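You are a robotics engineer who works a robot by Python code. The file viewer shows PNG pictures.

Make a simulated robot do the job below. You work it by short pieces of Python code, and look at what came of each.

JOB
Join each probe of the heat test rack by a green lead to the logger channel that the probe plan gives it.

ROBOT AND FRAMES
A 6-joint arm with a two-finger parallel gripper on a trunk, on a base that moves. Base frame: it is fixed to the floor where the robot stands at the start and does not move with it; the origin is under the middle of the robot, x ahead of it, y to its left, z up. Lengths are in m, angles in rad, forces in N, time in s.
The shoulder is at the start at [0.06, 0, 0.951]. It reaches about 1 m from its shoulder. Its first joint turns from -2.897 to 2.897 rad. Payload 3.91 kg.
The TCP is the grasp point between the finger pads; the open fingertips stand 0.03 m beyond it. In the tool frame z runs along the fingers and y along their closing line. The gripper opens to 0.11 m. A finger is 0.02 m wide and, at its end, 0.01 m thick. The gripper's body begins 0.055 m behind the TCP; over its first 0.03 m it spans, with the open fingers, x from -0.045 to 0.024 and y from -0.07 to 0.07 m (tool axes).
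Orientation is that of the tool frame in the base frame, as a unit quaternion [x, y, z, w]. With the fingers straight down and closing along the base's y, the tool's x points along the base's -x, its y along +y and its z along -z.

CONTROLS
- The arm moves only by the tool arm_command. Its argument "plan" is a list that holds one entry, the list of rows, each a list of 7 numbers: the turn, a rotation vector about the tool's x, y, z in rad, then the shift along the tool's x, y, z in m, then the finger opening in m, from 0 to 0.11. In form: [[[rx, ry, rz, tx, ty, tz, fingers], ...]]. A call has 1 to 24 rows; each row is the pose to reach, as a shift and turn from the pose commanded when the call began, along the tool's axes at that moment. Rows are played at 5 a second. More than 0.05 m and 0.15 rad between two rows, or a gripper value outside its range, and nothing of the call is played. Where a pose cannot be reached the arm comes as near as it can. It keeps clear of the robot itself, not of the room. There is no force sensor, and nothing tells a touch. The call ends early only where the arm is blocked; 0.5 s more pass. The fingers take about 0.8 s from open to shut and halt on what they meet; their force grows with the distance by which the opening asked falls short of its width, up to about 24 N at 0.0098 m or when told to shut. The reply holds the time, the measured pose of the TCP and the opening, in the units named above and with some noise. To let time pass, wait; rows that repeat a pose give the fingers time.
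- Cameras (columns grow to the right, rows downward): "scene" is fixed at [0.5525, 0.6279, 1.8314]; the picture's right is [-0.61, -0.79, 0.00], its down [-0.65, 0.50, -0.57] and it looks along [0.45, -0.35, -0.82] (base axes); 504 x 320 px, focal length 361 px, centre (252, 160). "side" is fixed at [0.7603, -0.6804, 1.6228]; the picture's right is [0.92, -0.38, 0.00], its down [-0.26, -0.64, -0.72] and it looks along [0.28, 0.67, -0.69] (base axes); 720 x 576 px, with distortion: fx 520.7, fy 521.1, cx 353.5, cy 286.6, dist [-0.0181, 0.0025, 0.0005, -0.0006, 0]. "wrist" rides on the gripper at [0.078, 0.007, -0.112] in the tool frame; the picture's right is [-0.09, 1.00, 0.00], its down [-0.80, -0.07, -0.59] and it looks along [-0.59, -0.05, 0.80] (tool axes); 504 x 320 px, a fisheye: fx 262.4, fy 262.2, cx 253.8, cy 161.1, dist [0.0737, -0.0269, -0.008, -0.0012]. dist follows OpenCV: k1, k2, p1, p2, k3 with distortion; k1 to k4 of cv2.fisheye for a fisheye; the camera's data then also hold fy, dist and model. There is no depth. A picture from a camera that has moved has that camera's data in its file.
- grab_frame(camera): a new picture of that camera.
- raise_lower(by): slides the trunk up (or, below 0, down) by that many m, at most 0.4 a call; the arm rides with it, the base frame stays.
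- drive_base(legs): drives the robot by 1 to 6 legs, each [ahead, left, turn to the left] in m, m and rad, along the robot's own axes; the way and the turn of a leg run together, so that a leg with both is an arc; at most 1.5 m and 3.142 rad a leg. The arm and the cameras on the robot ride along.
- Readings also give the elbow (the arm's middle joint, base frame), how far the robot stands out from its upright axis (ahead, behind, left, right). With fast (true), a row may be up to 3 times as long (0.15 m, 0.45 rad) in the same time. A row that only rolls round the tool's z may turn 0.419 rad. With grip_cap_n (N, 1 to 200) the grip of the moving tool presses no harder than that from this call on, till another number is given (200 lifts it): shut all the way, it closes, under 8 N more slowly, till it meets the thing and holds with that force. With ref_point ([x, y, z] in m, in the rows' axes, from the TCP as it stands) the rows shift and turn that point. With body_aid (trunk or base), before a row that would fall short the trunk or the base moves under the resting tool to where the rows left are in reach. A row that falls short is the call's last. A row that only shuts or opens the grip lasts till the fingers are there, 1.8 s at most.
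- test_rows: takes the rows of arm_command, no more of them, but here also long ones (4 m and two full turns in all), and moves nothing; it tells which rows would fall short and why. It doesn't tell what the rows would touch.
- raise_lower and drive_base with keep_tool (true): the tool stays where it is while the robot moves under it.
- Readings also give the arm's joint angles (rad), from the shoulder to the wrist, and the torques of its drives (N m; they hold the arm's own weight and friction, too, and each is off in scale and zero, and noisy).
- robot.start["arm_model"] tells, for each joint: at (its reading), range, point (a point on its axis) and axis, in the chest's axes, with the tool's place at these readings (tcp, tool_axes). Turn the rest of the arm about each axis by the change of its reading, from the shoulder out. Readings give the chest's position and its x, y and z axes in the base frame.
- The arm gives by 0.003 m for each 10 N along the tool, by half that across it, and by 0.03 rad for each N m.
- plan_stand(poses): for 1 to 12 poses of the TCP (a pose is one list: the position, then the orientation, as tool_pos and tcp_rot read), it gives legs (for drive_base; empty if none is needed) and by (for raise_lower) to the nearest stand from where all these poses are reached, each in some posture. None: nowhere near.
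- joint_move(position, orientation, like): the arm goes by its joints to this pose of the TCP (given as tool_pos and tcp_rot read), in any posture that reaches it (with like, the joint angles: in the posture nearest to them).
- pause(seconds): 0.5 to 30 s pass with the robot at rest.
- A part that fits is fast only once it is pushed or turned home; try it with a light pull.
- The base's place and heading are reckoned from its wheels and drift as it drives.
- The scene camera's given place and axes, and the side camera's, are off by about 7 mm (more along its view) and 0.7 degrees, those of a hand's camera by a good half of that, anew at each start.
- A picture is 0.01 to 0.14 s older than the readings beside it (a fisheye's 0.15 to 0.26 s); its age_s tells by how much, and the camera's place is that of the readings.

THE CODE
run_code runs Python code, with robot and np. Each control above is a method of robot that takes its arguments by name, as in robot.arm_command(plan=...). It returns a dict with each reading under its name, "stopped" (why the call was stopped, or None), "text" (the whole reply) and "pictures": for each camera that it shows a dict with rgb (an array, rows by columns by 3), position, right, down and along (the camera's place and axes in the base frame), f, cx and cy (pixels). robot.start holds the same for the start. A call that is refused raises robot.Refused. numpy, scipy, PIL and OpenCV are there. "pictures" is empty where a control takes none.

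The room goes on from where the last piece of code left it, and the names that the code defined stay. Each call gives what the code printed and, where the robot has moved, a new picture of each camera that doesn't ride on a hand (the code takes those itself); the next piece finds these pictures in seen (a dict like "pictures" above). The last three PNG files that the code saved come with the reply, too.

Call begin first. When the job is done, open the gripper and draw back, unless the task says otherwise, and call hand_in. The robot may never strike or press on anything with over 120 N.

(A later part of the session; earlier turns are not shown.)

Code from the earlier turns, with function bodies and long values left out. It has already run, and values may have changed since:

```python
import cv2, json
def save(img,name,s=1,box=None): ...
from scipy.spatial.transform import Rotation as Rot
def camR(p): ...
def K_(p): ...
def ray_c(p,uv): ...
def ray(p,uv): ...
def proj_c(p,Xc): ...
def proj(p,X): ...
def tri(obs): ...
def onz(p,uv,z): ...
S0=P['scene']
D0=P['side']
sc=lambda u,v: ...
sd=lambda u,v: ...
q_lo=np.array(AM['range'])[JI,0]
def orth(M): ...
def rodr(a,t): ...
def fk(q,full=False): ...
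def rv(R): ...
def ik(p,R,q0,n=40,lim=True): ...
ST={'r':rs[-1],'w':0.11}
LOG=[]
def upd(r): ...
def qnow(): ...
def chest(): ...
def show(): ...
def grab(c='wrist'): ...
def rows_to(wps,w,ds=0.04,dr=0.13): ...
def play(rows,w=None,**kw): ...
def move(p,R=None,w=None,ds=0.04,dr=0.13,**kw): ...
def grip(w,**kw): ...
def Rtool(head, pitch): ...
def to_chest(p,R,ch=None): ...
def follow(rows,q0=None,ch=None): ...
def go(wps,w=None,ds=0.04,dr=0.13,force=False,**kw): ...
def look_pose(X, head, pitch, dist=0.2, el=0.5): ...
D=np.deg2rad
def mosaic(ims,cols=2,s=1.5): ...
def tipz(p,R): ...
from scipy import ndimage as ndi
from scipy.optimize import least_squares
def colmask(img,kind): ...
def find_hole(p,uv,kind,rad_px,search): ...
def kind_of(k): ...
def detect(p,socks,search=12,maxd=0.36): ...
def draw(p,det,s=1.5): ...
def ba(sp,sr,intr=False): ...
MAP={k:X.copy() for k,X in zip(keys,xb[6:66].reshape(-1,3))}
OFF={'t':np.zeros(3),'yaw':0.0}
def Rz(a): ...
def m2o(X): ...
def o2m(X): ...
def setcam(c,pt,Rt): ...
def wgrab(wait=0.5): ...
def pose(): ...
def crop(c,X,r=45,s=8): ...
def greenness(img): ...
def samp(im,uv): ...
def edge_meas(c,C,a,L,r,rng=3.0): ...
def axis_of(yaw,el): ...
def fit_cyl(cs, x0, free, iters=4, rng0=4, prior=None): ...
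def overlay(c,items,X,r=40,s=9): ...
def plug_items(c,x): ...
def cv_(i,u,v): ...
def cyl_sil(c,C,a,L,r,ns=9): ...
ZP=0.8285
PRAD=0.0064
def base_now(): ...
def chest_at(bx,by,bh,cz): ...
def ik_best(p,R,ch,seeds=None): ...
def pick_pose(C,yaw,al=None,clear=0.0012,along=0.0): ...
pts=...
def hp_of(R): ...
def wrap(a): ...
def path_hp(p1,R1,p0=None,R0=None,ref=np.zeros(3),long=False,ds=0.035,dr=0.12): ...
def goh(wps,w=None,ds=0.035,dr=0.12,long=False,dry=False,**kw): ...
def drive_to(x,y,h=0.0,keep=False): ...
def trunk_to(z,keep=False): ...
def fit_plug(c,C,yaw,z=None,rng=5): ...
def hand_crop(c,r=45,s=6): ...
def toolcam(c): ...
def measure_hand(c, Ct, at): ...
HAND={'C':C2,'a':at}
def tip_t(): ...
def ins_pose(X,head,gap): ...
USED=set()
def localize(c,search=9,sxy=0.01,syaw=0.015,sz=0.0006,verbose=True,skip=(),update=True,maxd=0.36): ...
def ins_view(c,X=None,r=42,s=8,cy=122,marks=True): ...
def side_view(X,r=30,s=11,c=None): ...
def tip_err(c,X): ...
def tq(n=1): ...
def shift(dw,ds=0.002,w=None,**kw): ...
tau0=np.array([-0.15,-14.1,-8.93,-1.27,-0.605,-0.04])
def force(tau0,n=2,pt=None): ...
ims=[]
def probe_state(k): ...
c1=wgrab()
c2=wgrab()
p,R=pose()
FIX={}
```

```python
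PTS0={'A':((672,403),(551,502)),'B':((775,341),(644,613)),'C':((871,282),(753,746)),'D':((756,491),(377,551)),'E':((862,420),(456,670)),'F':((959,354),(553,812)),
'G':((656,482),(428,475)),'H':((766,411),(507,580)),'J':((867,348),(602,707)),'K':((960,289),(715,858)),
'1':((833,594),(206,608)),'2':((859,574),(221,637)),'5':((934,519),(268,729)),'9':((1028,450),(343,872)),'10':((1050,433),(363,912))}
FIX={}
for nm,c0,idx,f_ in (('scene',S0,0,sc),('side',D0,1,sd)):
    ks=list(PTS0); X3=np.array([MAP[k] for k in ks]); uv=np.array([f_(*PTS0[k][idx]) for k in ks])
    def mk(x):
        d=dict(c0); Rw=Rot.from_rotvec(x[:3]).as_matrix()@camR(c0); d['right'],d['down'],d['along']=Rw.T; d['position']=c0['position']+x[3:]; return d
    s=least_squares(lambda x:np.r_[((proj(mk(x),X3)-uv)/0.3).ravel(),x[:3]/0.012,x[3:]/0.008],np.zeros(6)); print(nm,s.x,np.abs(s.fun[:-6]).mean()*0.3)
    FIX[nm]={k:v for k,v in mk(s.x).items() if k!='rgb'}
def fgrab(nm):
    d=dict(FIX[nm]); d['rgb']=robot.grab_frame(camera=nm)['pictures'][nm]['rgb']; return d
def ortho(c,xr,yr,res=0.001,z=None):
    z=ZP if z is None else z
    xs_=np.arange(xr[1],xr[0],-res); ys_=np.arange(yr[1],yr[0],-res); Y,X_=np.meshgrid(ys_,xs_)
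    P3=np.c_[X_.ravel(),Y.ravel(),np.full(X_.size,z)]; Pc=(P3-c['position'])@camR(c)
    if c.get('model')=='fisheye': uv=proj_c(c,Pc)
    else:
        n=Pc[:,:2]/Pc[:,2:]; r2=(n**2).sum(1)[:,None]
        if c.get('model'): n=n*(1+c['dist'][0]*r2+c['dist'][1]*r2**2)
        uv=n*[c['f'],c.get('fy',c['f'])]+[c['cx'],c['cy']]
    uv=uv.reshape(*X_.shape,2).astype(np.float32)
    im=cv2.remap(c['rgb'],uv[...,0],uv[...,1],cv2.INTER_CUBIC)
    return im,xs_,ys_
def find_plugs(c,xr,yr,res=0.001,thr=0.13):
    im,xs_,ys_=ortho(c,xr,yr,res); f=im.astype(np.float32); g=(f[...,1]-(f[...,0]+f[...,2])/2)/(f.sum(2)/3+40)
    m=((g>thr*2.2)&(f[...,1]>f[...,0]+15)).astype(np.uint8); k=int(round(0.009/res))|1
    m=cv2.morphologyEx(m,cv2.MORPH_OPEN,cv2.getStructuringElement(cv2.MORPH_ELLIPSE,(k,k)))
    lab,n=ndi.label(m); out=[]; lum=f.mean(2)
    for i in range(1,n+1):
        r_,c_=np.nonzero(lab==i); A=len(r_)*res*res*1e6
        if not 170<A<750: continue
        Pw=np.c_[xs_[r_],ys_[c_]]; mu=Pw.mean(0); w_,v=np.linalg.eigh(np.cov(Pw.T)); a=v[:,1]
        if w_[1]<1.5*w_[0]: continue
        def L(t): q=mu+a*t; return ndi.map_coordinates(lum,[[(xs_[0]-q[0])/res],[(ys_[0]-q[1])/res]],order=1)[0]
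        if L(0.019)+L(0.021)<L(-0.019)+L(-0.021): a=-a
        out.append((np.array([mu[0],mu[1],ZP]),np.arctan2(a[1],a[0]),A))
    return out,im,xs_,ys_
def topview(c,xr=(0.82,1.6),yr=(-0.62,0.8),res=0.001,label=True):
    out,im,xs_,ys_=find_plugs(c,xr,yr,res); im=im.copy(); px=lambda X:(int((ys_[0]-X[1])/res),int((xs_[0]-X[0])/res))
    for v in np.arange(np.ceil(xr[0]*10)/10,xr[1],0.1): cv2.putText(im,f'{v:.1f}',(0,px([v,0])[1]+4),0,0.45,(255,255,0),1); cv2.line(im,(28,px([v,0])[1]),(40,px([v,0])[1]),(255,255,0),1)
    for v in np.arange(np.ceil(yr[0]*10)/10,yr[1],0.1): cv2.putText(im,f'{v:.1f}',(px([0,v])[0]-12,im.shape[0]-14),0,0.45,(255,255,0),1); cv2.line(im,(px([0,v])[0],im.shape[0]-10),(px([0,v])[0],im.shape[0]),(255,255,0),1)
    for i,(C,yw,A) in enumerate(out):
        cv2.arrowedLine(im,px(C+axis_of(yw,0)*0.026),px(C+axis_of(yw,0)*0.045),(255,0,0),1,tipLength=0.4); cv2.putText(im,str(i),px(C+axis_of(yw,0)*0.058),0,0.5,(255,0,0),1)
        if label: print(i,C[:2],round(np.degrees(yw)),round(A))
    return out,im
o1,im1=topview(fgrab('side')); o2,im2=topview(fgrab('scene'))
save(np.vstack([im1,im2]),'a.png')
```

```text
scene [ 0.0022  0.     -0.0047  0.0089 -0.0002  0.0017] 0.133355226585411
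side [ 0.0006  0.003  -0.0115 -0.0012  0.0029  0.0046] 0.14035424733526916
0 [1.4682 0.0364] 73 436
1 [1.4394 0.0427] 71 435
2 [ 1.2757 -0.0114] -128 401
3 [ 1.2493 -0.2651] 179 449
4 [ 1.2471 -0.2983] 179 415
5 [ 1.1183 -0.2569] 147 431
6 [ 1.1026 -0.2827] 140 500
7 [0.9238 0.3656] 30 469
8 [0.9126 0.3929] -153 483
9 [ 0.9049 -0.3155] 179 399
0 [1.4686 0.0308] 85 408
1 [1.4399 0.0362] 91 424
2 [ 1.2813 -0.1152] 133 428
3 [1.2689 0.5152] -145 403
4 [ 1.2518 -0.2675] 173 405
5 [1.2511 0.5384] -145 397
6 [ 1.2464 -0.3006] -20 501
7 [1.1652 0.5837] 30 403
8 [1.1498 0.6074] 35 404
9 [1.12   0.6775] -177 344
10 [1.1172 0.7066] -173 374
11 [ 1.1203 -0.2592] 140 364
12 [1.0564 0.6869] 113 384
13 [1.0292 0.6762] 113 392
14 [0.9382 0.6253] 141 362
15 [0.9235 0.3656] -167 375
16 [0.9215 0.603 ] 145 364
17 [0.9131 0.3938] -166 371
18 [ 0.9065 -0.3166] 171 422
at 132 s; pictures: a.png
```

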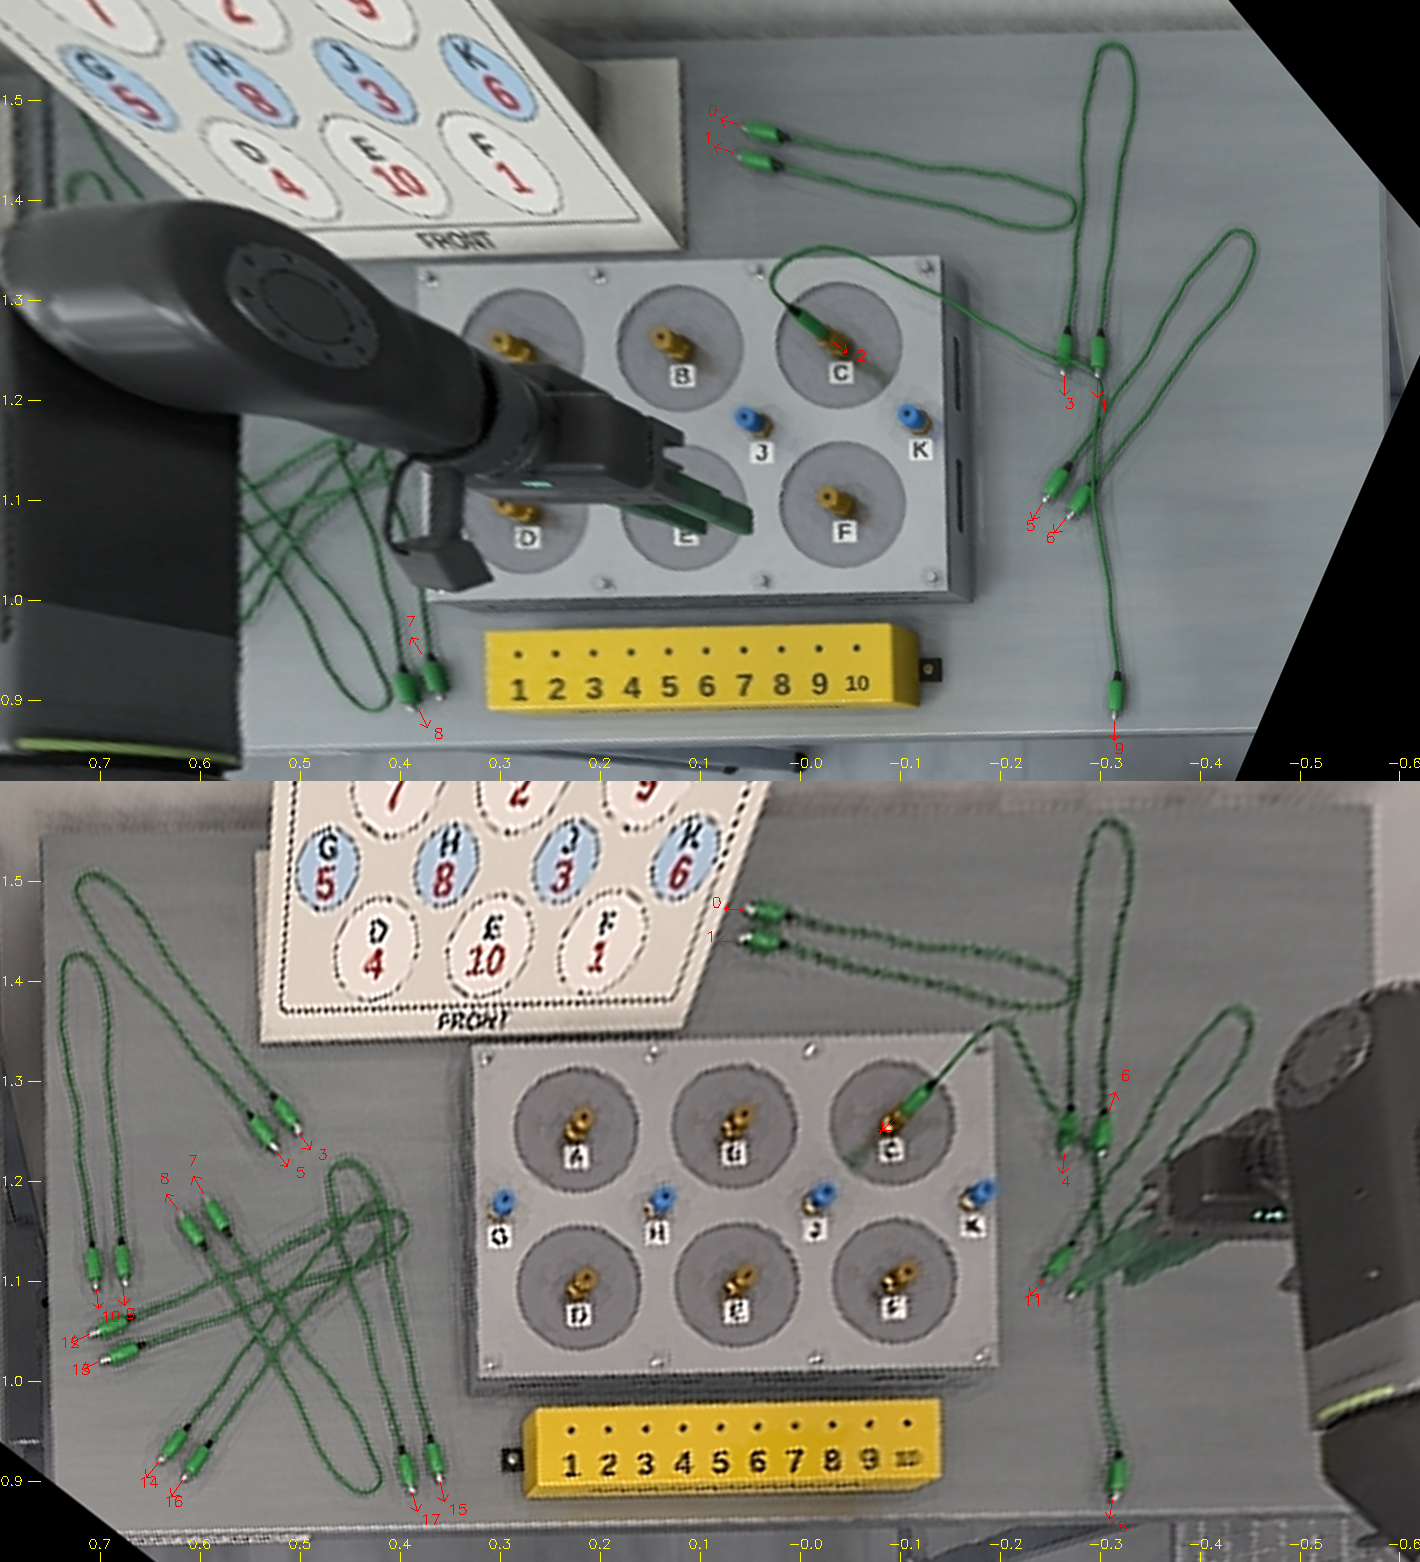

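```python
def fit_lying(c,C,yaw,rng=4):
    x,e,n=fit_cyl([c],[C[0],C[1],ZP,yaw,0,0.026,PRAD],[0,1,3,5],4,rng)
    return x,e,n
def hand_img(c,r=45,s=5):
    return (255*(hand_crop(c,r,s)/255.)**0.8).astype(np.uint8)
PK={}
def hover(Cm,yaw,w=0.05,via=True,long=False,al=None,hz=1.03,refind=True):
    C=m2o([Cm[0],Cm[1],ZP]); yaw=yaw+OFF['yaw']
    p,R=pick_pose(C,yaw,al,along=-0.003)
    wps=[(np.array([p[0],p[1],hz]),R)] if via else []
    if via: goh(wps,w=w,long=long)
    goh([(p+[0,0,0.055],R)],w=w)
    c=wgrab(); PK['c']=c; PK['al']=al
    if refind:
        out=find_plugs(c,(C[0]-0.06,C[0]+0.06),(C[1]-0.06,C[1]+0.06),0.0005)[0]
        out=sorted(out,key=lambda o:np.linalg.norm(o[0]-C))
        if out and np.linalg.norm(out[0][0]-C)<0.015:
            print('found',(out[0][0]-C)*1e3,np.degrees(wrap(out[0][1]-yaw))); C=out[0][0]; y2=out[0][1]
            yaw=y2 if abs(wrap(y2-yaw))<np.pi/2 else y2+np.pi
        else: print('no blob near',[(o[0]-C)*1e3 for o in out])
    x,e,n=fit_lying(c,C,yaw); print('hover fit',x,round(e,2),n); PK['x']=x
    return x,e
def grasp(wo=0.022,lift=0.03,side=0.0):
    x=PK['x']; al=PK['al']; ims=[]; ey=np.array([0,1.,0])
    for dz in (0.025,0.008,0.0):
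        p,R=pick_pose(x[:3],x[3],al,along=-0.003); p=p+R@ey*(side-0.0007)
        goh([(p+[0,0,dz],R)],w=wo,ds=0.015 if dz else 0.005)
        c=wgrab(); x2,e,n=fit_lying(c,x[:3],x[3],3); print(' dz',dz,'fit d',np.round((x2[:2]-x[:2])*1e3,1),round(np.degrees(x2[3]-x[3]),1),'L',round(x2[5]*1e3,1),round(e,2),'poserr',np.round((pose()[0]-p-[0,0,dz])*1e3,1))
        if e<0.6 and 0.023<x2[5]<0.0285 and np.linalg.norm(x2[:2]-x[:2])<0.004: x=x2
        else:
            print('  bad fit'); 
            if dz>0.02: save(hand_img(c),'b.png'); return False
    ca=c; zerr=ca['tool'][0][2]-p[2]
    if zerr>0.0009:
        shift([0,0,-zerr*0.8]); ca=wgrab()
    grip(0.0); cb=wgrab(); wd=ST['r']['width']
    pb,Rb=cb['tool']; pb=ca['tool'][0].copy(); pb[2]=(ca['tool'][0][2]+cb['tool'][0][2])/2
    Ct=Rb.T@(x[:3]-pb); at=Rb.T@axis_of(x[3],0); at[1]=0; at/=np.linalg.norm(at)
    p1,R1=pose(); goh([(p1+[0,0,lift],R1)],ds=0.01); cc=wgrab()
    Ct[1]=0.0008; Cb=measure_hand(cb,Ct,at); Cc=measure_hand(cc,Ct,at)
    print(' width',wd,ST['r']['width'],'Ct',Ct*1e3,'closed',Cb[0]*1e3,'lifted',Cc[0]*1e3,'y',round(Cb[1]*1e3,2),round(Cc[1]*1e3,2),'lean',round(np.degrees(np.arctan2(at[0],at[2])),1))
    HAND['C']=Cc[0].copy(); HAND['a']=at; HAND['c']=cc; HAND['cb']=cb
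    save(np.hstack([hand_img(ca),hand_img(cb),ins_view(cc,r=45,s=5,cy=140)]),'b.png')
    return 0.0115<ST['r']['width']<0.0135
def stand_report(p,R,cands):
    for b in cands:
        s=ik_best(p,R,chest_at(b[0],b[1],0,b[2])); print(b,None if s is None else (np.round(s[0],2),round(s[1],2)))
stand_report(*pick_pose([0.905,-0.316,ZP],D(175)),[(0.524,-0.077,1.12),(0.524,-0.077,1.05)])
for hd in (0,20): stand_report(*ins_pose(MAP['9'],D(hd),0.0),[(0.524,-0.077,0.75),(0.524,-0.077,0.82),(0.524,-0.077,0.9),(0.44,-0.077,0.8),(0.44,-0.077,0.9)])
trunk_to(1.12,keep=True)
hover([0.905,-0.316],D(176)); show(); save(PK['c']['rgb'],'a.png',1.5)
```

```text
(0.524, -0.077, 1.12) (array([ 0.36,  1.27,  1.31, -0.22,  1.47, -0.14]), np.float64(0.53))
(0.524, -0.077, 1.05) (array([ 0.36,  1.13,  1.36, -0.22,  1.56, -0.16]), np.float64(0.44))
(0.524, -0.077, 0.75) (array([-0.42, -0.21,  1.96, -0.34,  0.83,  0.58]), np.float64(0.69))
(0.524, -0.077, 0.82) (array([-0.41, -0.13,  2.14, -0.45,  0.58,  0.72]), np.float64(0.51))
(0.524, -0.077, 0.9) (array([-0.3 ,  0.05,  2.36, -0.99,  0.21,  1.22]), np.float64(0.3))
(0.44, -0.077, 0.8) (array([-0.31,  0.06,  1.91, -0.33,  0.59,  0.53]), np.float64(0.75))
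(0.44, -0.077, 0.9) (array([-0.25,  0.23,  2.14, -0.82,  0.2 ,  1.01]), np.float64(0.51))
(0.524, -0.077, 0.75) (array([-0.21, -0.2 ,  1.87,  0.12,  0.84, -0.19]), np.float64(0.78))
(0.524, -0.077, 0.82) (array([-0.2 , -0.13,  2.03,  0.15,  0.62, -0.24]), np.float64(0.63))
(0.524, -0.077, 0.9) (array([-0.2 ,  0.03,  2.16,  0.28,  0.33, -0.39]), np.float64(0.5))
(0.44, -0.077, 0.8) (array([-0.15,  0.06,  1.8 ,  0.2 ,  0.66, -0.32]), np.float64(0.85))
(0.44, -0.077, 0.9) (array([-0.14,  0.22,  1.94,  0.36,  0.37, -0.51]), np.float64(0.71))
found [ 0.3238 -0.6282  0.    ] 0.7749715160866903
hover fit [ 0.9067 -0.3172  0.8285  3.0817  0.      0.0259  0.0064] 0.16 30
t 139.8 pos [0.9262, -0.3183, 0.9047] rot [0.029, 0.895, 0.018, -0.445] w 0.0504 q [ 0.333  1.152  1.347 -0.218  1.545 -0.171] base [0.5238, -0.0774, -0.016] chest [0.5261, -0.0796, 1.1184]
at 140 s; pictures: scene, side, a.png
```

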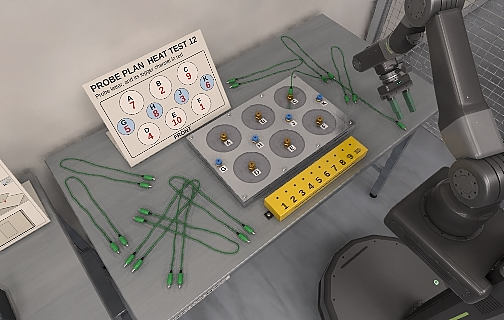

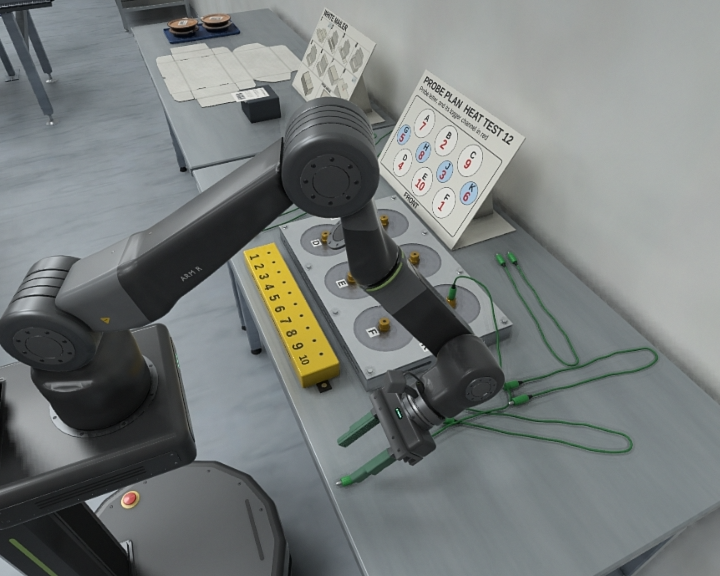

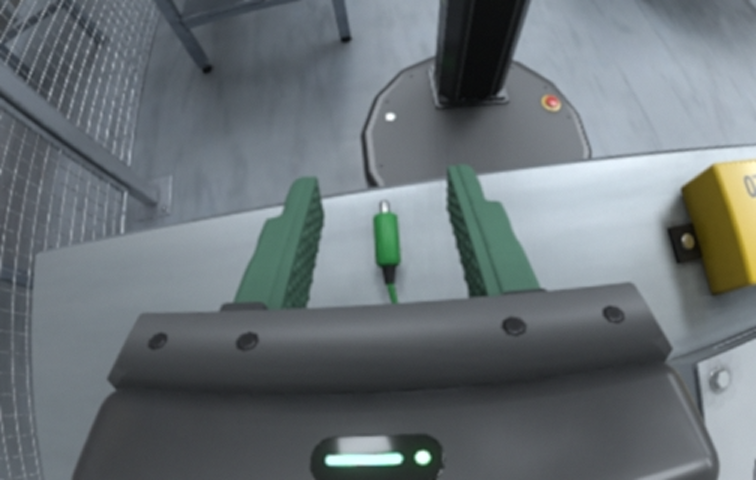

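```python
ok=grasp(); print(ok)
if ok:
    p1,R1=pose()
    goh([(p1+[0,0,0.07],R1),(np.array([0.95,-0.16,1.01]),Rtool(0,0))])
    trunk_to(0.80,keep=True)
    c=wgrab(); S_=localize(c,8,0.003,0.004)
    p,R=ins_pose(S_['9'],0,0.03)
    goh([(p+[0,0,0.06],R),(p,R)]); c=wgrab(); S_=localize(c,5,0.002,0.003); show(); print(tip_err(c,S_['9'])*1e3)
    save(np.hstack([draw(c,c['det'],2)[:450],ins_view(c,S_['9'],r=45,s=5)]),'a.png')
```

```text
dz 0.025 fit d [ 1.7 -1. ] -0.0 L 25.6 0.14 poserr [ 0.8 -0.3 -1.2]
 dz 0.008 fit d [-1.  -0.2] -0.1 L 25.2 0.2 poserr [-0.7 -0.3  0. ]
 dz 0.0 fit d [-0.4  0.2] -0.2 L 25.0 0.25 poserr [-0.6 -0.9  0.4]
 width 0.0126 0.0126 Ct [-5.1284  0.8    28.1613] closed [-5.6925  0.8    27.4128] lifted [-5.499   0.8    27.6696] y 0.1 0.1 lean 37.0
True
loc {'F': 0.06, '6': 0.03, '7': 0.03, '8': 0.01, '9': 0.03, '10': 0.05} d(mm,mrad) [ 0.86 -1.74  0.43  0.03 -0.09  1.44]
loc {'5': 0.09, '6': 0.06, '7': 0.07, '8': 0.07, '9': 0.09, '10': 0.11} d(mm,mrad) [-1.53 -0.97 -0.29  0.26  0.    1.37]
t 158.4 pos [0.9262, -0.0518, 0.9333] rot [-0.002, 0.948, -0.002, 0.317] w 0.0126 q [-0.422 -0.183  2.016 -0.365  0.74   0.604] base [0.5238, -0.0774, -0.016] chest [0.5227, -0.0791, 0.8015]
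[ 2.8427 -1.5065 28.831 ]
at 158 s; pictures: scene, side, b.png, a.png
```

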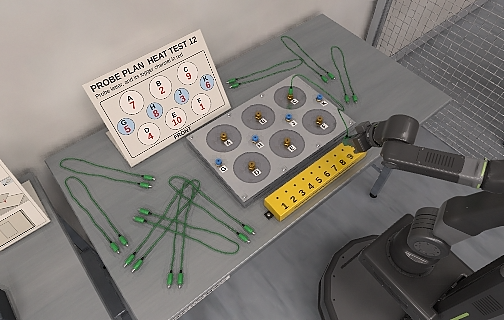

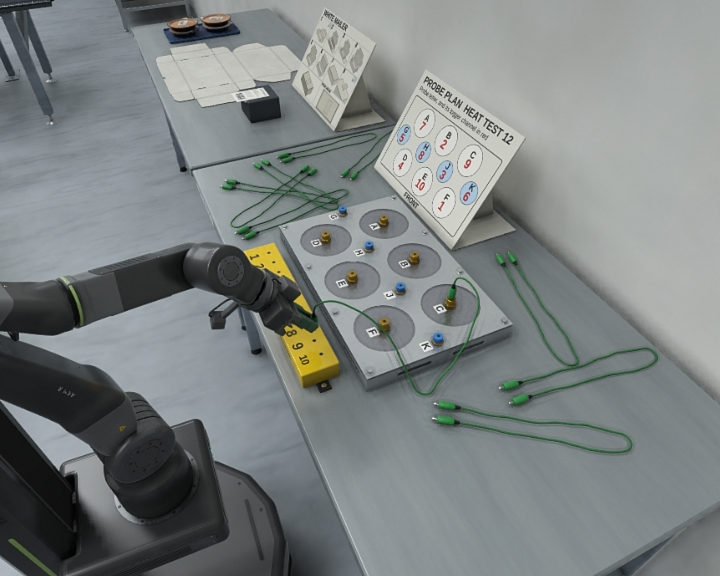

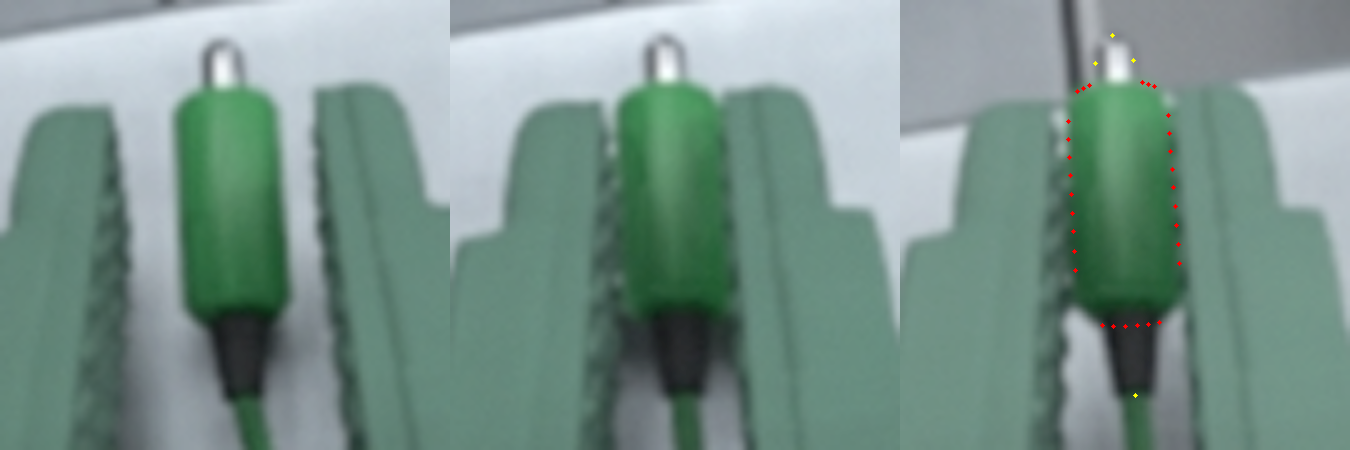

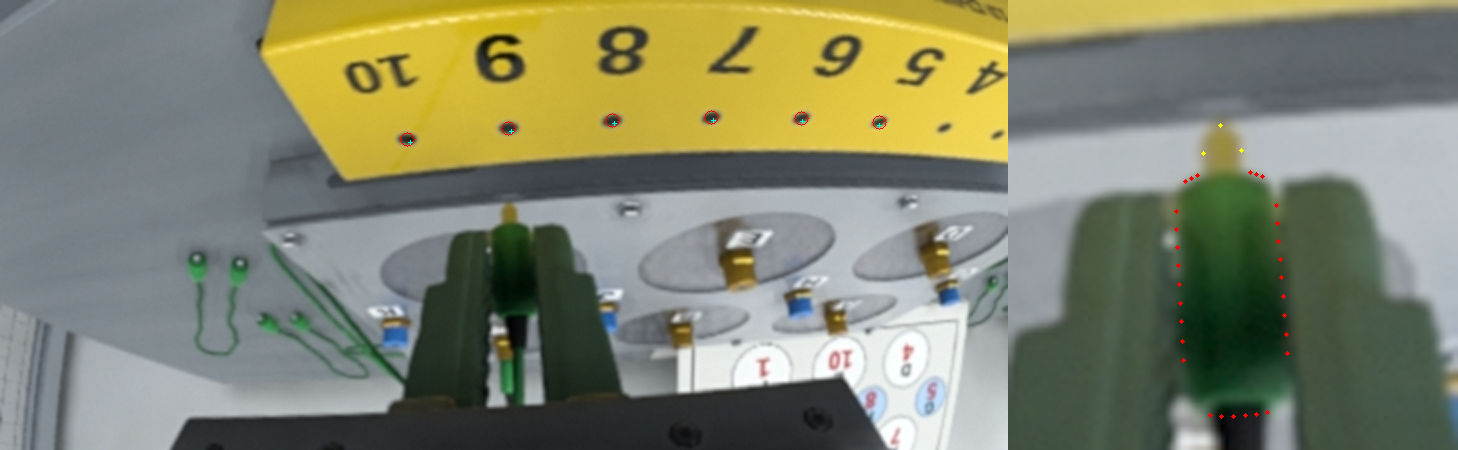

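```python
HAND['C'][1]=0.0009
INS={}
def align(k,gaps=(0.015,0.007,0.003),bias=(0,0)):
    c=wgrab(); S_=localize(c,5,0.002,0.003,verbose=False)
    for g in gaps:
        pt,Rt=c['tool']; e=tip_err(c,S_[k])
        # straighten the plug and go to the gap
        h,_=hp_of(Rt); p,R=ins_pose(S_[k]+[bias[0],bias[1],0],h,g)
        if g>0.005: goh([(p,R)],ds=0.008)
        else: shift([bias[0]-e[0],bias[1]-e[1],g-e[2]])
        c=wgrab(); S_=localize(c,4,0.0012,0.002,sz=0.0005,verbose=False)
        print(' gap',g,'tip',np.round(tip_err(c,S_[k])*1e3,2),'holes',list(c['det']))
    INS.update(c=c,S=S_,k=k,bias=bias)
    return c,S_
def state(k,quiet=False):
    c=wgrab(); pt,Rt=c['tool']
    import io,contextlib
    with contextlib.redirect_stdout(io.StringIO()): S2=localize(c,3,0.0008,0.001,sz=0.0005,skip=(k,),update=False,verbose=False)
    X=S2[k] if S2 else INS['S'][k]; e=tip_err(c,X); F=force(INS['tau0'])
    if not quiet: print('  tip',np.round(e*1e3,2),'F',np.round(F,1),'' if S2 else '(no holes)')
    INS['last']=(c,X); return c,X,e,F
def push(k):
    c,S_=INS['c'],INS['S']; e=tip_err(c,S_[k]); b=INS['bias']; INS['tau0']=tq(3); ims=[ins_view(c,S_[k],s=5)]
    shift([b[0]-e[0],b[1]-e[1],-0.001-e[2]]); c,X,e,F=state(k)
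    ok=False; prev=e[2]
    for i in range(12):
        step=0.003 if e[2]>-0.0085 else 0.0025
        shift([0,0,-step]); c,X,e,F=state(k)
        if i==0: ims.append(ins_view(c,X,s=5))
        if (F[2]>6.5 and e[2]>-0.002) or (F[2]>13 and e[2]>-0.0085): print('  blocked'); break
        if F[2]>13 and e[2]<-0.0085: ok=True; break
        prev=e[2]
    ims.append(ins_view(c,X,s=5)); INS['ims']=ims; INS['F']=F; INS['depth']=e[2]
    save(np.hstack(ims),'a.png')
    return ok
def finish(k,wo=0.022,back=0.05):
    F=INS['F']; d0=INS['depth']
    shift([0,0,(F[2]-3)/1.55*1e-3],ds=0.003); c,X,e,F=state(k)
    for i in range(3):
        if F[2]<-2: break
        shift([0,0,min(0.003,(F[2]+3)/1.8*1e-3)]); c,X,e,F=state(k)
    held=abs(e[2]-d0)<0.0012 and F[2]<-1.5; print('  pull test',round(F[2],1),'N, moved',round((e[2]-d0)*1e3,2),'mm ->',held)
    shift([0,0,-(11-F[2])/1.55*1e-3],ds=0.003); c,X,e,F=state(k)
    shift([0,0,(F[2]-2)/1.55*1e-3],ds=0.003)
    grip(wo); USED.add(k); c1=wgrab()
    p,R=pose(); goh([(p-R[:,2]*0.025,R),(p-R[:,2]*back+[0,0,0.015],R)],ds=0.015); c2=wgrab()
    INS['ims']+=[cv2.resize(crop(c2,X+[0,0,0.015],42,5)[0],(420,420))]
    save(np.hstack(INS['ims']),'a.png')
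    return held
align('9')
if push('9'): finish('9')
```

```text
gap 0.015 tip [-0.66  0.82 15.11] holes ['6', '7', '8', '9', '10']
 gap 0.007 tip [-0.52  0.36  7.74] holes ['6', '7', '8', '9', '10']
 gap 0.003 tip [-0.55  0.17  2.49] holes ['7', '8', '9', '10']
  tip [ 0.01 -0.22 -0.73] F [ 0.2  0.2 -0.2] 
  tip [ 0.07 -0.09 -2.45] F [ 0.7 -0.5  3.4] 
  tip [-0.52 -0.24 -4.36] F [-0.3  0.1  6.2] 
  tip [ 0.44 -0.51 -5.69] F [ 2.4 -2.7 10.1] (no holes)
  tip [-0.75  1.06 -8.95] F [ 0.1 -0.5  8.7] (no holes)
  tip [ -0.27   0.85 -10.04] F [ 3.6 -3.8 12.4] (no holes)
  tip [-0.49  0.3  -9.91] F [ 2.7 -3.8 19.1] (no holes)
  tip [  0.07  -0.29 -11.59] F [-1.5  5.7 -3.2] (no holes)
  pull test -3.2 N, moved -1.68 mm -> False
  tip [  0.3    0.16 -10.86] F [ 2.5 -3.9 17.1] (no holes)
at 183 s; pictures: scene, side, a.png
```

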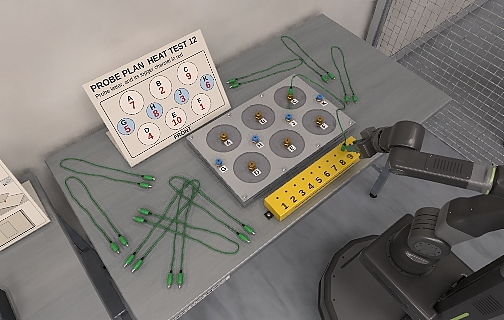

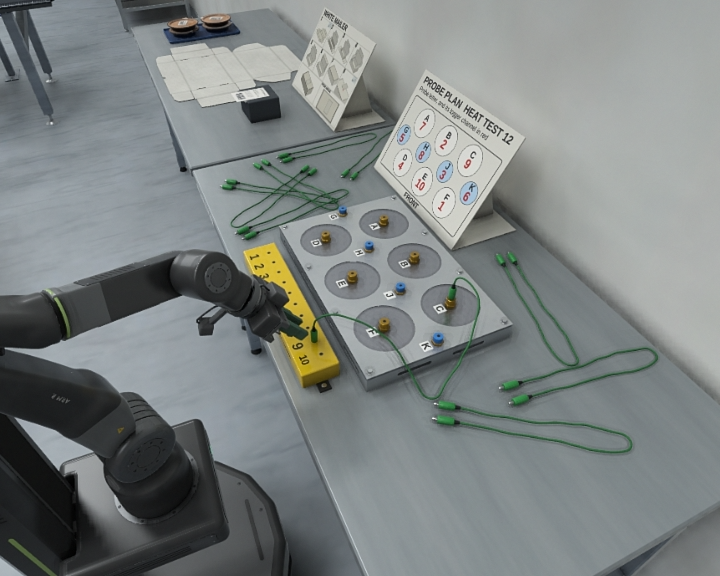

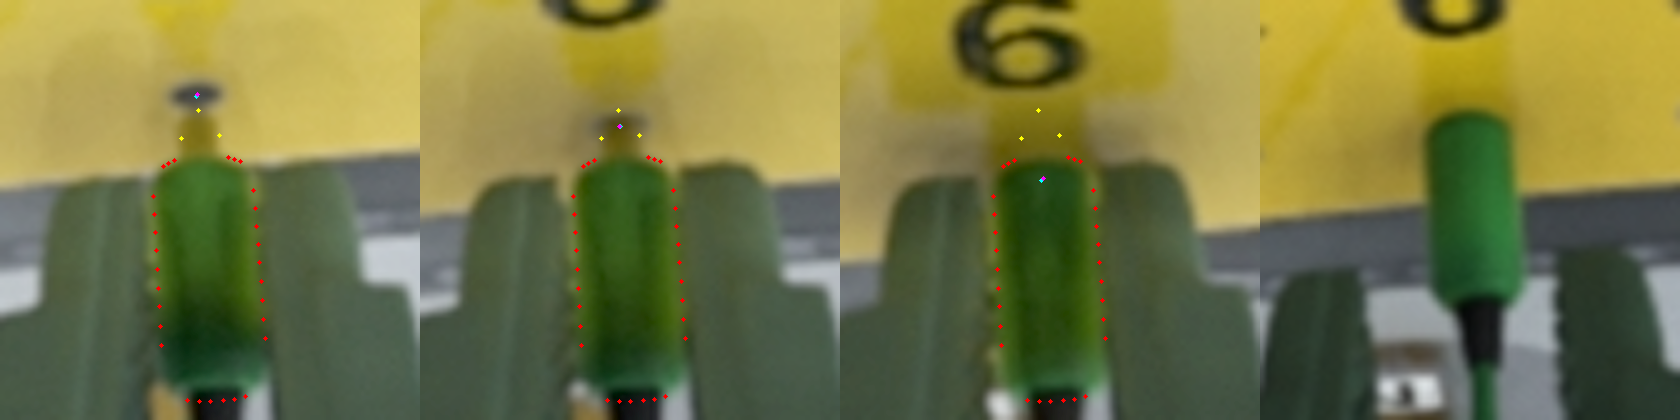

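```python
def detect(p,socks,search=12,maxd=0.36):
    out={}
    for k,X in socks.items():
        d=X-p['position']; dist=np.linalg.norm(d)
        if dist>maxd or -d[2]/dist<0.38: continue
        uv=proj(p,X)[0]
        if uv[1]>205: continue
        h=find_hole(p,uv,kind_of(k),0.0027/dist*p['f'],search)
        if h: out[k]=(h[0],h[1],uv)
    return out
def finish(k,wo=0.022,back=0.05):
    F=INS['F']; d0=INS['depth']
    shift([0,0,(F[2]-3)/2.0*1e-3],ds=0.003); c,X,e,F=state(k)
    for i in range(4):
        if F[2]<-2: break
        shift([0,0,min(0.003,(F[2]+3)/2.0*1e-3)]); c,X,e,F=state(k)
    held=(e[2]-d0)<0.0013 and F[2]<-1.5; print('  pull test',round(F[2],1),'N, rose',round((e[2]-d0)*1e3,2),'mm ->',held)
    shift([0,0,-(11-F[2])/1.7*1e-3],ds=0.003); c,X,e,F=state(k)
    shift([0,0,(F[2]-3)/2.0*1e-3],ds=0.003)
    grip(wo); USED.add(k)
    p,R=pose(); goh([(p-R[:,2]*0.025,R),(p-R[:,2]*back+[0,0,0.015],R)],ds=0.015); c2=wgrab()
    INS['ims']+=[cv2.resize(crop(c2,X+[0,0,0.015],42,5)[0],(420,420))]
    save(np.hstack(INS['ims']),'a.png')
    return held
def up_clear(z=1.07,head=None):
    p,R=pose(); h,t=hp_of(R); p1=p.copy(); p1[2]=z-0.03
    f=np.array([np.cos(h),np.sin(h),0])
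    goh([(p1,R),(np.array([p1[0],p1[1],z])+(f*0.03 if p1[0]<0.95 and t>0 else 0),Rtool(h if head is None else head,0))])
def pick_search(Cm,yaw,bxs=(0.52,0.58,0.63),bys=None,czs=(1.12,),al=None):
    p,R=pick_pose([Cm[0],Cm[1],ZP],yaw,al)
    for bx in bxs:
        for by in bys:
            for cz in czs:
                s=[ik_best(np.array([p[0],p[1],z]),R,chest_at(bx,by,0,cz)) for z in (p[2],0.97)]
                if all(a is not None for a in s): print('  ',bx,by,cz,np.round(s[0][0],2),round(s[0][1],2),round(s[1][1],2))
up_clear()
for nm,C_,y_ in (('L2',(1.119,-0.258),142),('L3',(1.249,-0.266),178),('L4',(1.44,0.04),80)):
    print(nm); pick_search(C_,D(y_),bys=(-0.35,-0.25,-0.1,0.05))
```

```text
L2
   0.52 -0.35 1.12 [-0.05  1.42  0.71  0.56  1.77  0.61] 0.24 0.13
   0.52 -0.25 1.12 [0.09 1.44 0.67 0.47 1.84 0.51] 0.17 0.05
   0.58 -0.35 1.12 [-0.06  1.32  0.97  0.56  1.62  0.52] 0.39 0.25
   0.58 -0.25 1.12 [0.1  1.34 0.94 0.45 1.69 0.42] 0.32 0.18
   0.58 -0.1 1.12 [0.32 1.42 0.76 0.29 1.85 0.29] 0.16 0.03
   0.63 -0.35 1.12 [-0.06  1.26  1.16  0.56  1.51  0.46] 0.49 0.35
   0.63 -0.25 1.12 [0.1  1.28 1.13 0.44 1.58 0.36] 0.43 0.28
   0.63 -0.1 1.12 [0.34 1.35 0.97 0.26 1.72 0.24] 0.29 0.14
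L3
L4
   0.58 -0.25 1.12 [-0.1   1.79  0.08 -2.16 -1.18 -1.66] 0.04 0.13
   0.58 -0.1 1.12 [-0.    1.65  0.11  0.95  1.32  1.53] 0.07 0.19
   0.63 -0.35 1.12 [-0.34  1.57  0.27  0.97  1.    1.65] 0.24 0.34
   0.63 -0.25 1.12 [-0.2   1.51  0.42  1.02  1.06  1.49] 0.39 0.47
   0.63 -0.1 1.12 [0.   1.49 0.47 1.   1.21 1.35] 0.43 0.52
   0.63 0.05 1.12 [0.2  1.55 0.33 0.94 1.41 1.31] 0.29 0.38
at 184 s; pictures: scene, side
```

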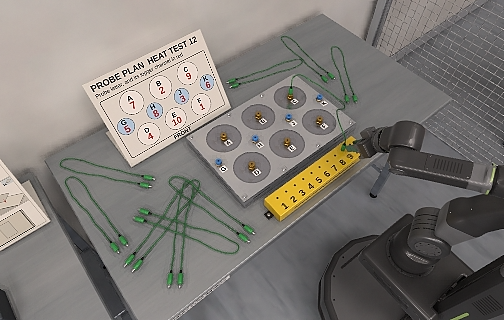

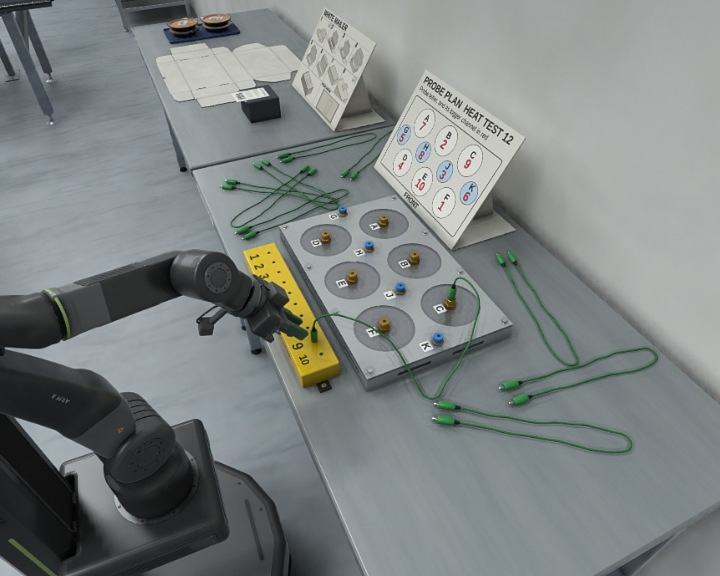

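```python
print(ST['r']['text']); print([ (l['time_s'],l['tool_pos']) for l in LOG[-4:]])
```

```text
time_s: 183.6
tool_pos: [0.9053, -0.0517, 0.9284]
tcp_rot: [-0.002, 0.949, 0.002, 0.314]
width: 0.0215
joint angles: [-0.457, -0.239, 0.0, 2.065, -0.375, 0.756, 0.641]
joint torques: [-0.22, 0.18, -0.03, -9.7, -1.55, -0.53, -0.03]
elbow: [0.449, -0.1451, 1.2082]
out of reach, approached as far as the arm can: row 1 (row 1: the arm would meet the robot's body; short by 0.027 m and 0.0 rad)
joints allow a turn about the tool's z of: [2.269, -3.665]
trunk travel left (down, up): [-0.215, 0.325]
robot x, y, heading: [0.5239, -0.0774, -0.016]
stands out: [0.407, 0.28, 0.28, 0.28]
chest position: [0.5232, -0.0781, 0.8028]
chest axes: [[0.9999, -0.0144, 0.0004], [0.0144, 0.9999, 0.0001], [-0.0004, -0.0001, 1.0]]
[(181.9, [0.9244, -0.0508, 0.898]), (182.9, [0.9049, -0.0517, 0.9286]), (183.4, [0.9053, -0.0517, 0.9284]), (183.6, [0.9053, -0.0517, 0.9284])]
at 184 s; pictures: none, as the robot has not moved
```

```python
def play(rows,w=None,**kw):
    if w is None: w=ST['w']
    ST['w']=w
    p0,R0=pose()
    for k in range(0,len(rows),24):
        ch=rows[k:k+24]
        plan=[[*map(float,Rot.from_matrix(R0.T@R).as_rotvec()),*map(float,R0.T@(p-p0)),float(w)] for p,R in ch]
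        r=upd(robot.arm_command(plan=[plan],**kw))
        if r.get('stopped') or 'out of reach' in r['text'] or 'short' in r['text']:
            raise RuntimeError('move ended early:\n'+r['text'])
        p0,R0=ch[-1]
    return True
q_lo[1]=-0.2
print([ [k for k in l if k not in LOG[0]] for l in LOG if len(l)>len(LOG[0])][-5:])
trunk_to(0.95); p,R=pose(); goh([(np.array([0.98,-0.1,1.08]),Rtool(0,0))])
trunk_to(1.12,keep=True); drive_to(0.59,-0.25); show()
o1,im1=topview(fgrab('side'),yr=(-0.62,0.3)); save(im1,'a.png')
```

```text
[["joints allow a turn about the tool's z of"], ["joints allow a turn about the tool's z of"], ["joints allow a turn about the tool's z of"], ['out of reach, approached as far as the arm can', "joints allow a turn about the tool's z of"], ['out of reach, approached as far as the arm can', "joints allow a turn about the tool's z of"]]
t 193.2 pos [1.0485, -0.2742, 1.0793] rot [0.001, 1.0, 0.0, 0.003] w 0.0215 q [-0.129  0.407  1.782 -0.002  0.948  0.119] base [0.5931, -0.2527, -0.017] chest [0.5931, -0.2524, 1.1203]
0 [1.468  0.0363] 72 453
1 [1.4394 0.0426] 72 434
2 [ 1.2501 -0.2651] 178 389
3 [ 1.2475 -0.2984] 179 403
4 [ 1.1183 -0.2568] 147 425
5 [ 1.101  -0.2824] 146 435
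6 [ 0.9554 -0.0061] -106 328
at 193 s; pictures: scene, side, a.png
```

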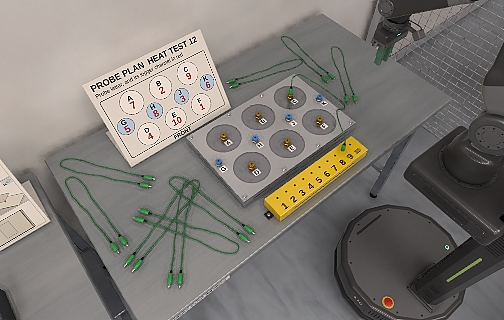

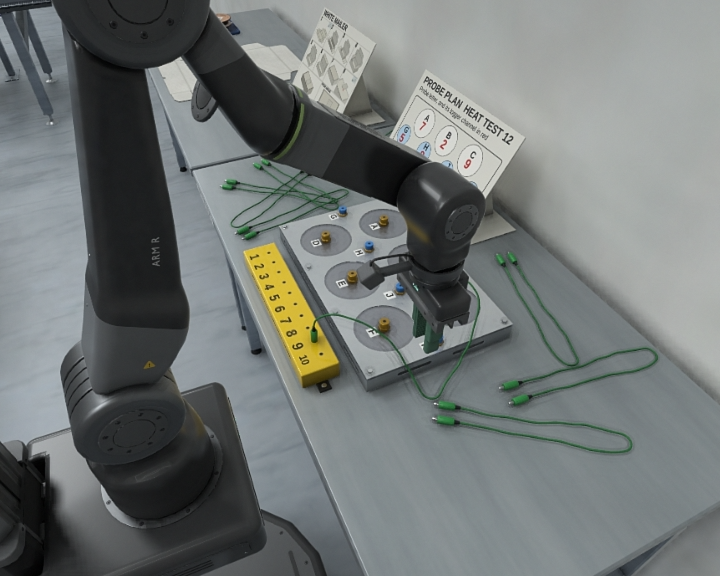

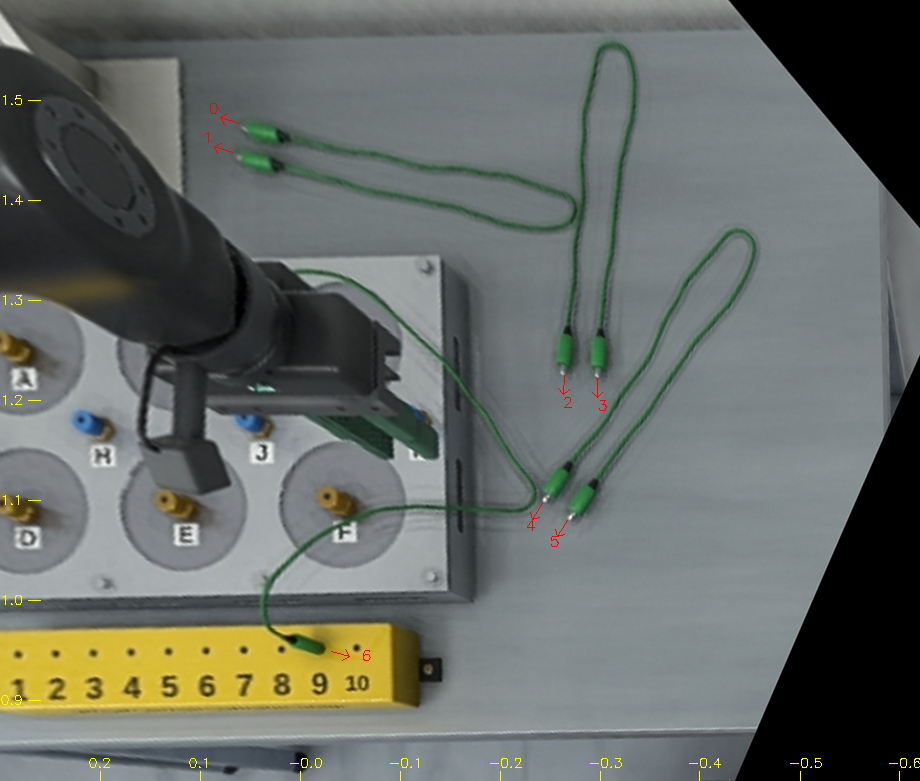

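```python
c=wgrab(); localize(c,10)
x,e=hover([1.119,-0.258],D(143),hz=0.99); show(); save(PK['c']['rgb'],'a.png',1.5)
if e<0.4: print(grasp())
```

```text
no holes
found [ 0.9977 -1.5643  0.    ] 2.861936951128284
hover fit [ 1.1214 -0.2622  0.8285  2.5375  0.      0.0261  0.0064] 0.22 30
t 197.8 pos [1.1371, -0.2733, 0.9049] rot [0.287, 0.848, 0.143, -0.423] w 0.0496 q [0.082 1.22  1.018 0.438 1.731 0.433] base [0.5931, -0.2528, -0.017] chest [0.5949, -0.2542, 1.1201]
 dz 0.025 fit d [ 0.6 -0.2] 0.3 L 25.7 0.19 poserr [ 0.5 -0.7 -0.9]
 dz 0.008 fit d [-0.8  0.6] 0.0 L 25.4 0.24 poserr [-0.9  0.8 -0.7]
 dz 0.0 fit d [-0.2  0.1] 0.0 L 25.1 0.25 poserr [ 0.1 -0.5  0.5]
 width 0.0127 0.0127 Ct [-5.2588  0.8    28.8886] closed [-6.1814  0.8    27.6501] lifted [-6.1767  0.8    27.6563] y -0.4 -0.4 lean 36.7
True
at 205 s; pictures: scene, side, a.png, b.png
```

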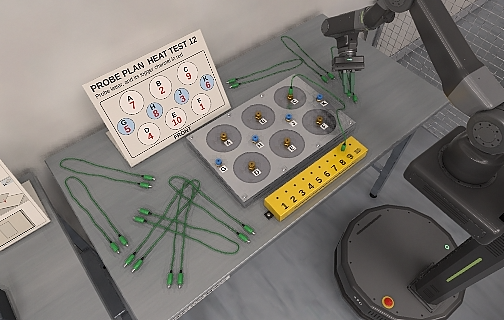

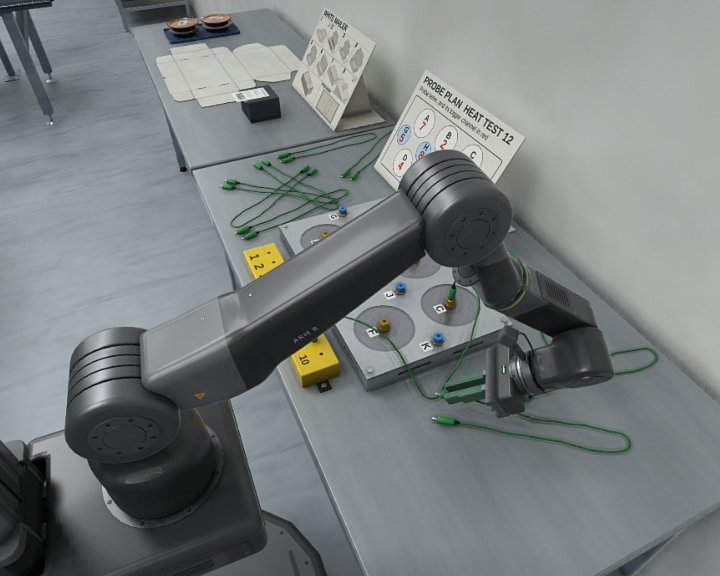

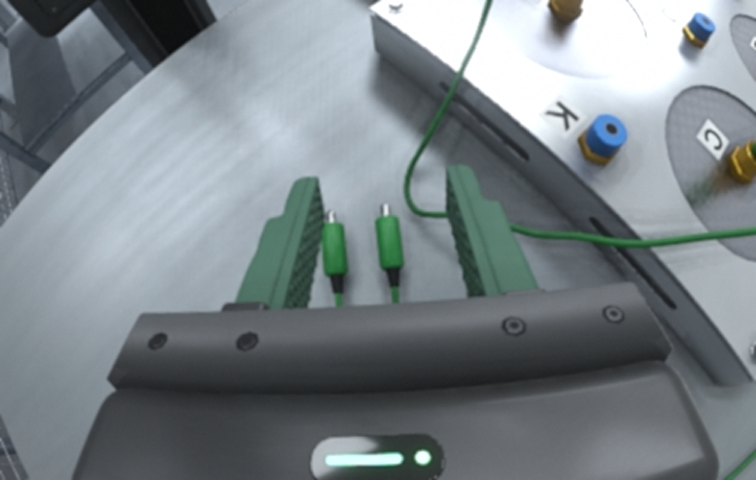

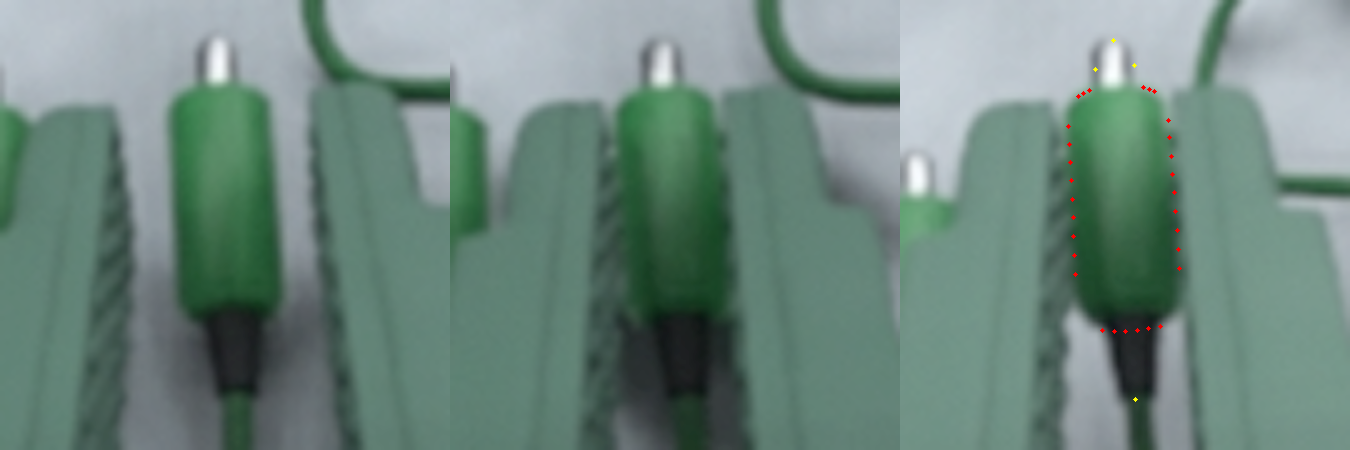

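```python
def set_y():
    Cc=measure_hand(HAND['c'],np.array([HAND['C'][0],0.0008,HAND['C'][2]]),HAND['a']); HAND['C'][1]=np.clip(0.0008+Cc[1]+0.0002,0.0003,0.0014); print('hand',HAND['C']*1e3)
def best_cz(k,head,b=None):
    b=base_now() if b is None else b; best=None
    for cz in np.arange(0.78,1.0,0.02):
        s=[ik_best(*ins_pose(m2o(MAP[k]),head,g),chest_at(b[0],b[1],b[2],cz)) for g in (-0.01,0.1)]
        if any(a is None for a in s): continue
        q=s[0][0]; sc_=min(q[4],0.6)+min(0,s[1][0][1]-0.0)*3+min(0,s[0][1]-0.15)*3+min(0,s[1][1]-0.15)*3+cz*0.3
        if best is None or sc_>best[0]: best=(sc_,cz,q)
    return best
def lift_to(pw,head,long=False,z1=0.97):
    p1,R1=pose(); goh([(np.array([p1[0],p1[1],z1]),R1)]); goh([(np.array(pw,float),Rtool(head,0))],long=long)
def approach(k,head=0.0,gap=0.03,zhi=0.11):
    c=wgrab(); S_=localize(c,10,0.006,0.006)
    X=S_[k] if S_ else m2o(MAP[k])
    p,R=ins_pose(X,head,gap); goh([(p+[0,0,zhi-gap],R)])
    c=wgrab(); S_=localize(c,9,0.005,0.004,verbose=False); X=S_[k] if S_ else X
    p,R=ins_pose(X,head,gap); goh([(p,R)])
    c=wgrab(); S_=localize(c,8,0.003,0.003); e=tip_err(c,S_[k]); print('approach',k,np.round(e*1e3,1),'q',np.round(qnow(),2))
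    save(np.hstack([draw(c,c['det'],2)[:450],ins_view(c,S_[k],r=45,s=5)]),'c.png'); return k in c['det']
def plug_in(k):
    c,S_=align(k); e=tip_err(c,S_[k])
    if k not in c['det'] or np.hypot(e[0],e[1])>0.0015: print('not aligned'); save(ins_view(c,S_[k]),'a.png'); return False
    return push(k) and finish(k)
set_y(); b=best_cz('K',0); print(b)
lift_to([1.12,-0.2,1.03],0); trunk_to(b[1],keep=True)
if approach('K'): print(plug_in('K'))
```

```text
hand [-6.1767  0.6    27.6563]
(np.float64(0.84), np.float64(0.8), array([-0.4586,  0.226 ,  1.7218, -0.4349,  0.6494,  0.7171]))
loc {'F': 0.03, 'J': 0.09, 'K': 0.08} d(mm,mrad) [ 2.45 -1.23  0.48  0.12 -0.   -0.77]
no holes
loc {'J': 0.01, 'K': 0.01} d(mm,mrad) [-0.81 -0.26  0.2   0.03  0.   -0.  ]
approach K [-0.3  0.2 30.6] q [-0.46  0.19  1.64 -0.38  0.76  0.65]
 gap 0.015 tip [ 0.6  -0.7  14.95] holes ['J', 'K']
 gap 0.007 tip [-0.3  -0.2   6.96] holes ['J', 'K']
 gap 0.003 tip [0.88 0.55 3.03] holes ['F', 'J', 'K']
  tip [ 0.25 -0.21 -0.67] F [0.3 1.6 1.5] 
  tip [ 0.87  0.48 -3.22] F [ 3.3 -1.2  3.1] 
  tip [ 0.62  0.19 -4.14] F [1.7 0.1 4.8] 
  tip [-0.28 -0.6  -4.71] F [ 2.  -2.2  8.5] 
  tip [ 0.03 -0.3  -8.8 ] F [ 1.7 -1.9  7.7] 
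  tip [ 0.16 -0.19 -9.92] F [-0.3 -0.9 10.4] 
  tip [ 0.29 -0.12 -9.92] F [ 3.4 -2.5 15.3] 
  tip [  0.25  -0.07 -10.05] F [1.3 1.  3.5] 
  tip [-0.06 -0.24 -9.91] F [-1.7  0.6 -5. ] 
  pull test -5.0 N, rose 0.0 mm -> True
  tip [  0.48   0.04 -10.16] F [ 1.8 -4.9 14. ] 
True
at 243 s; pictures: scene, side, c.png, a.png
```

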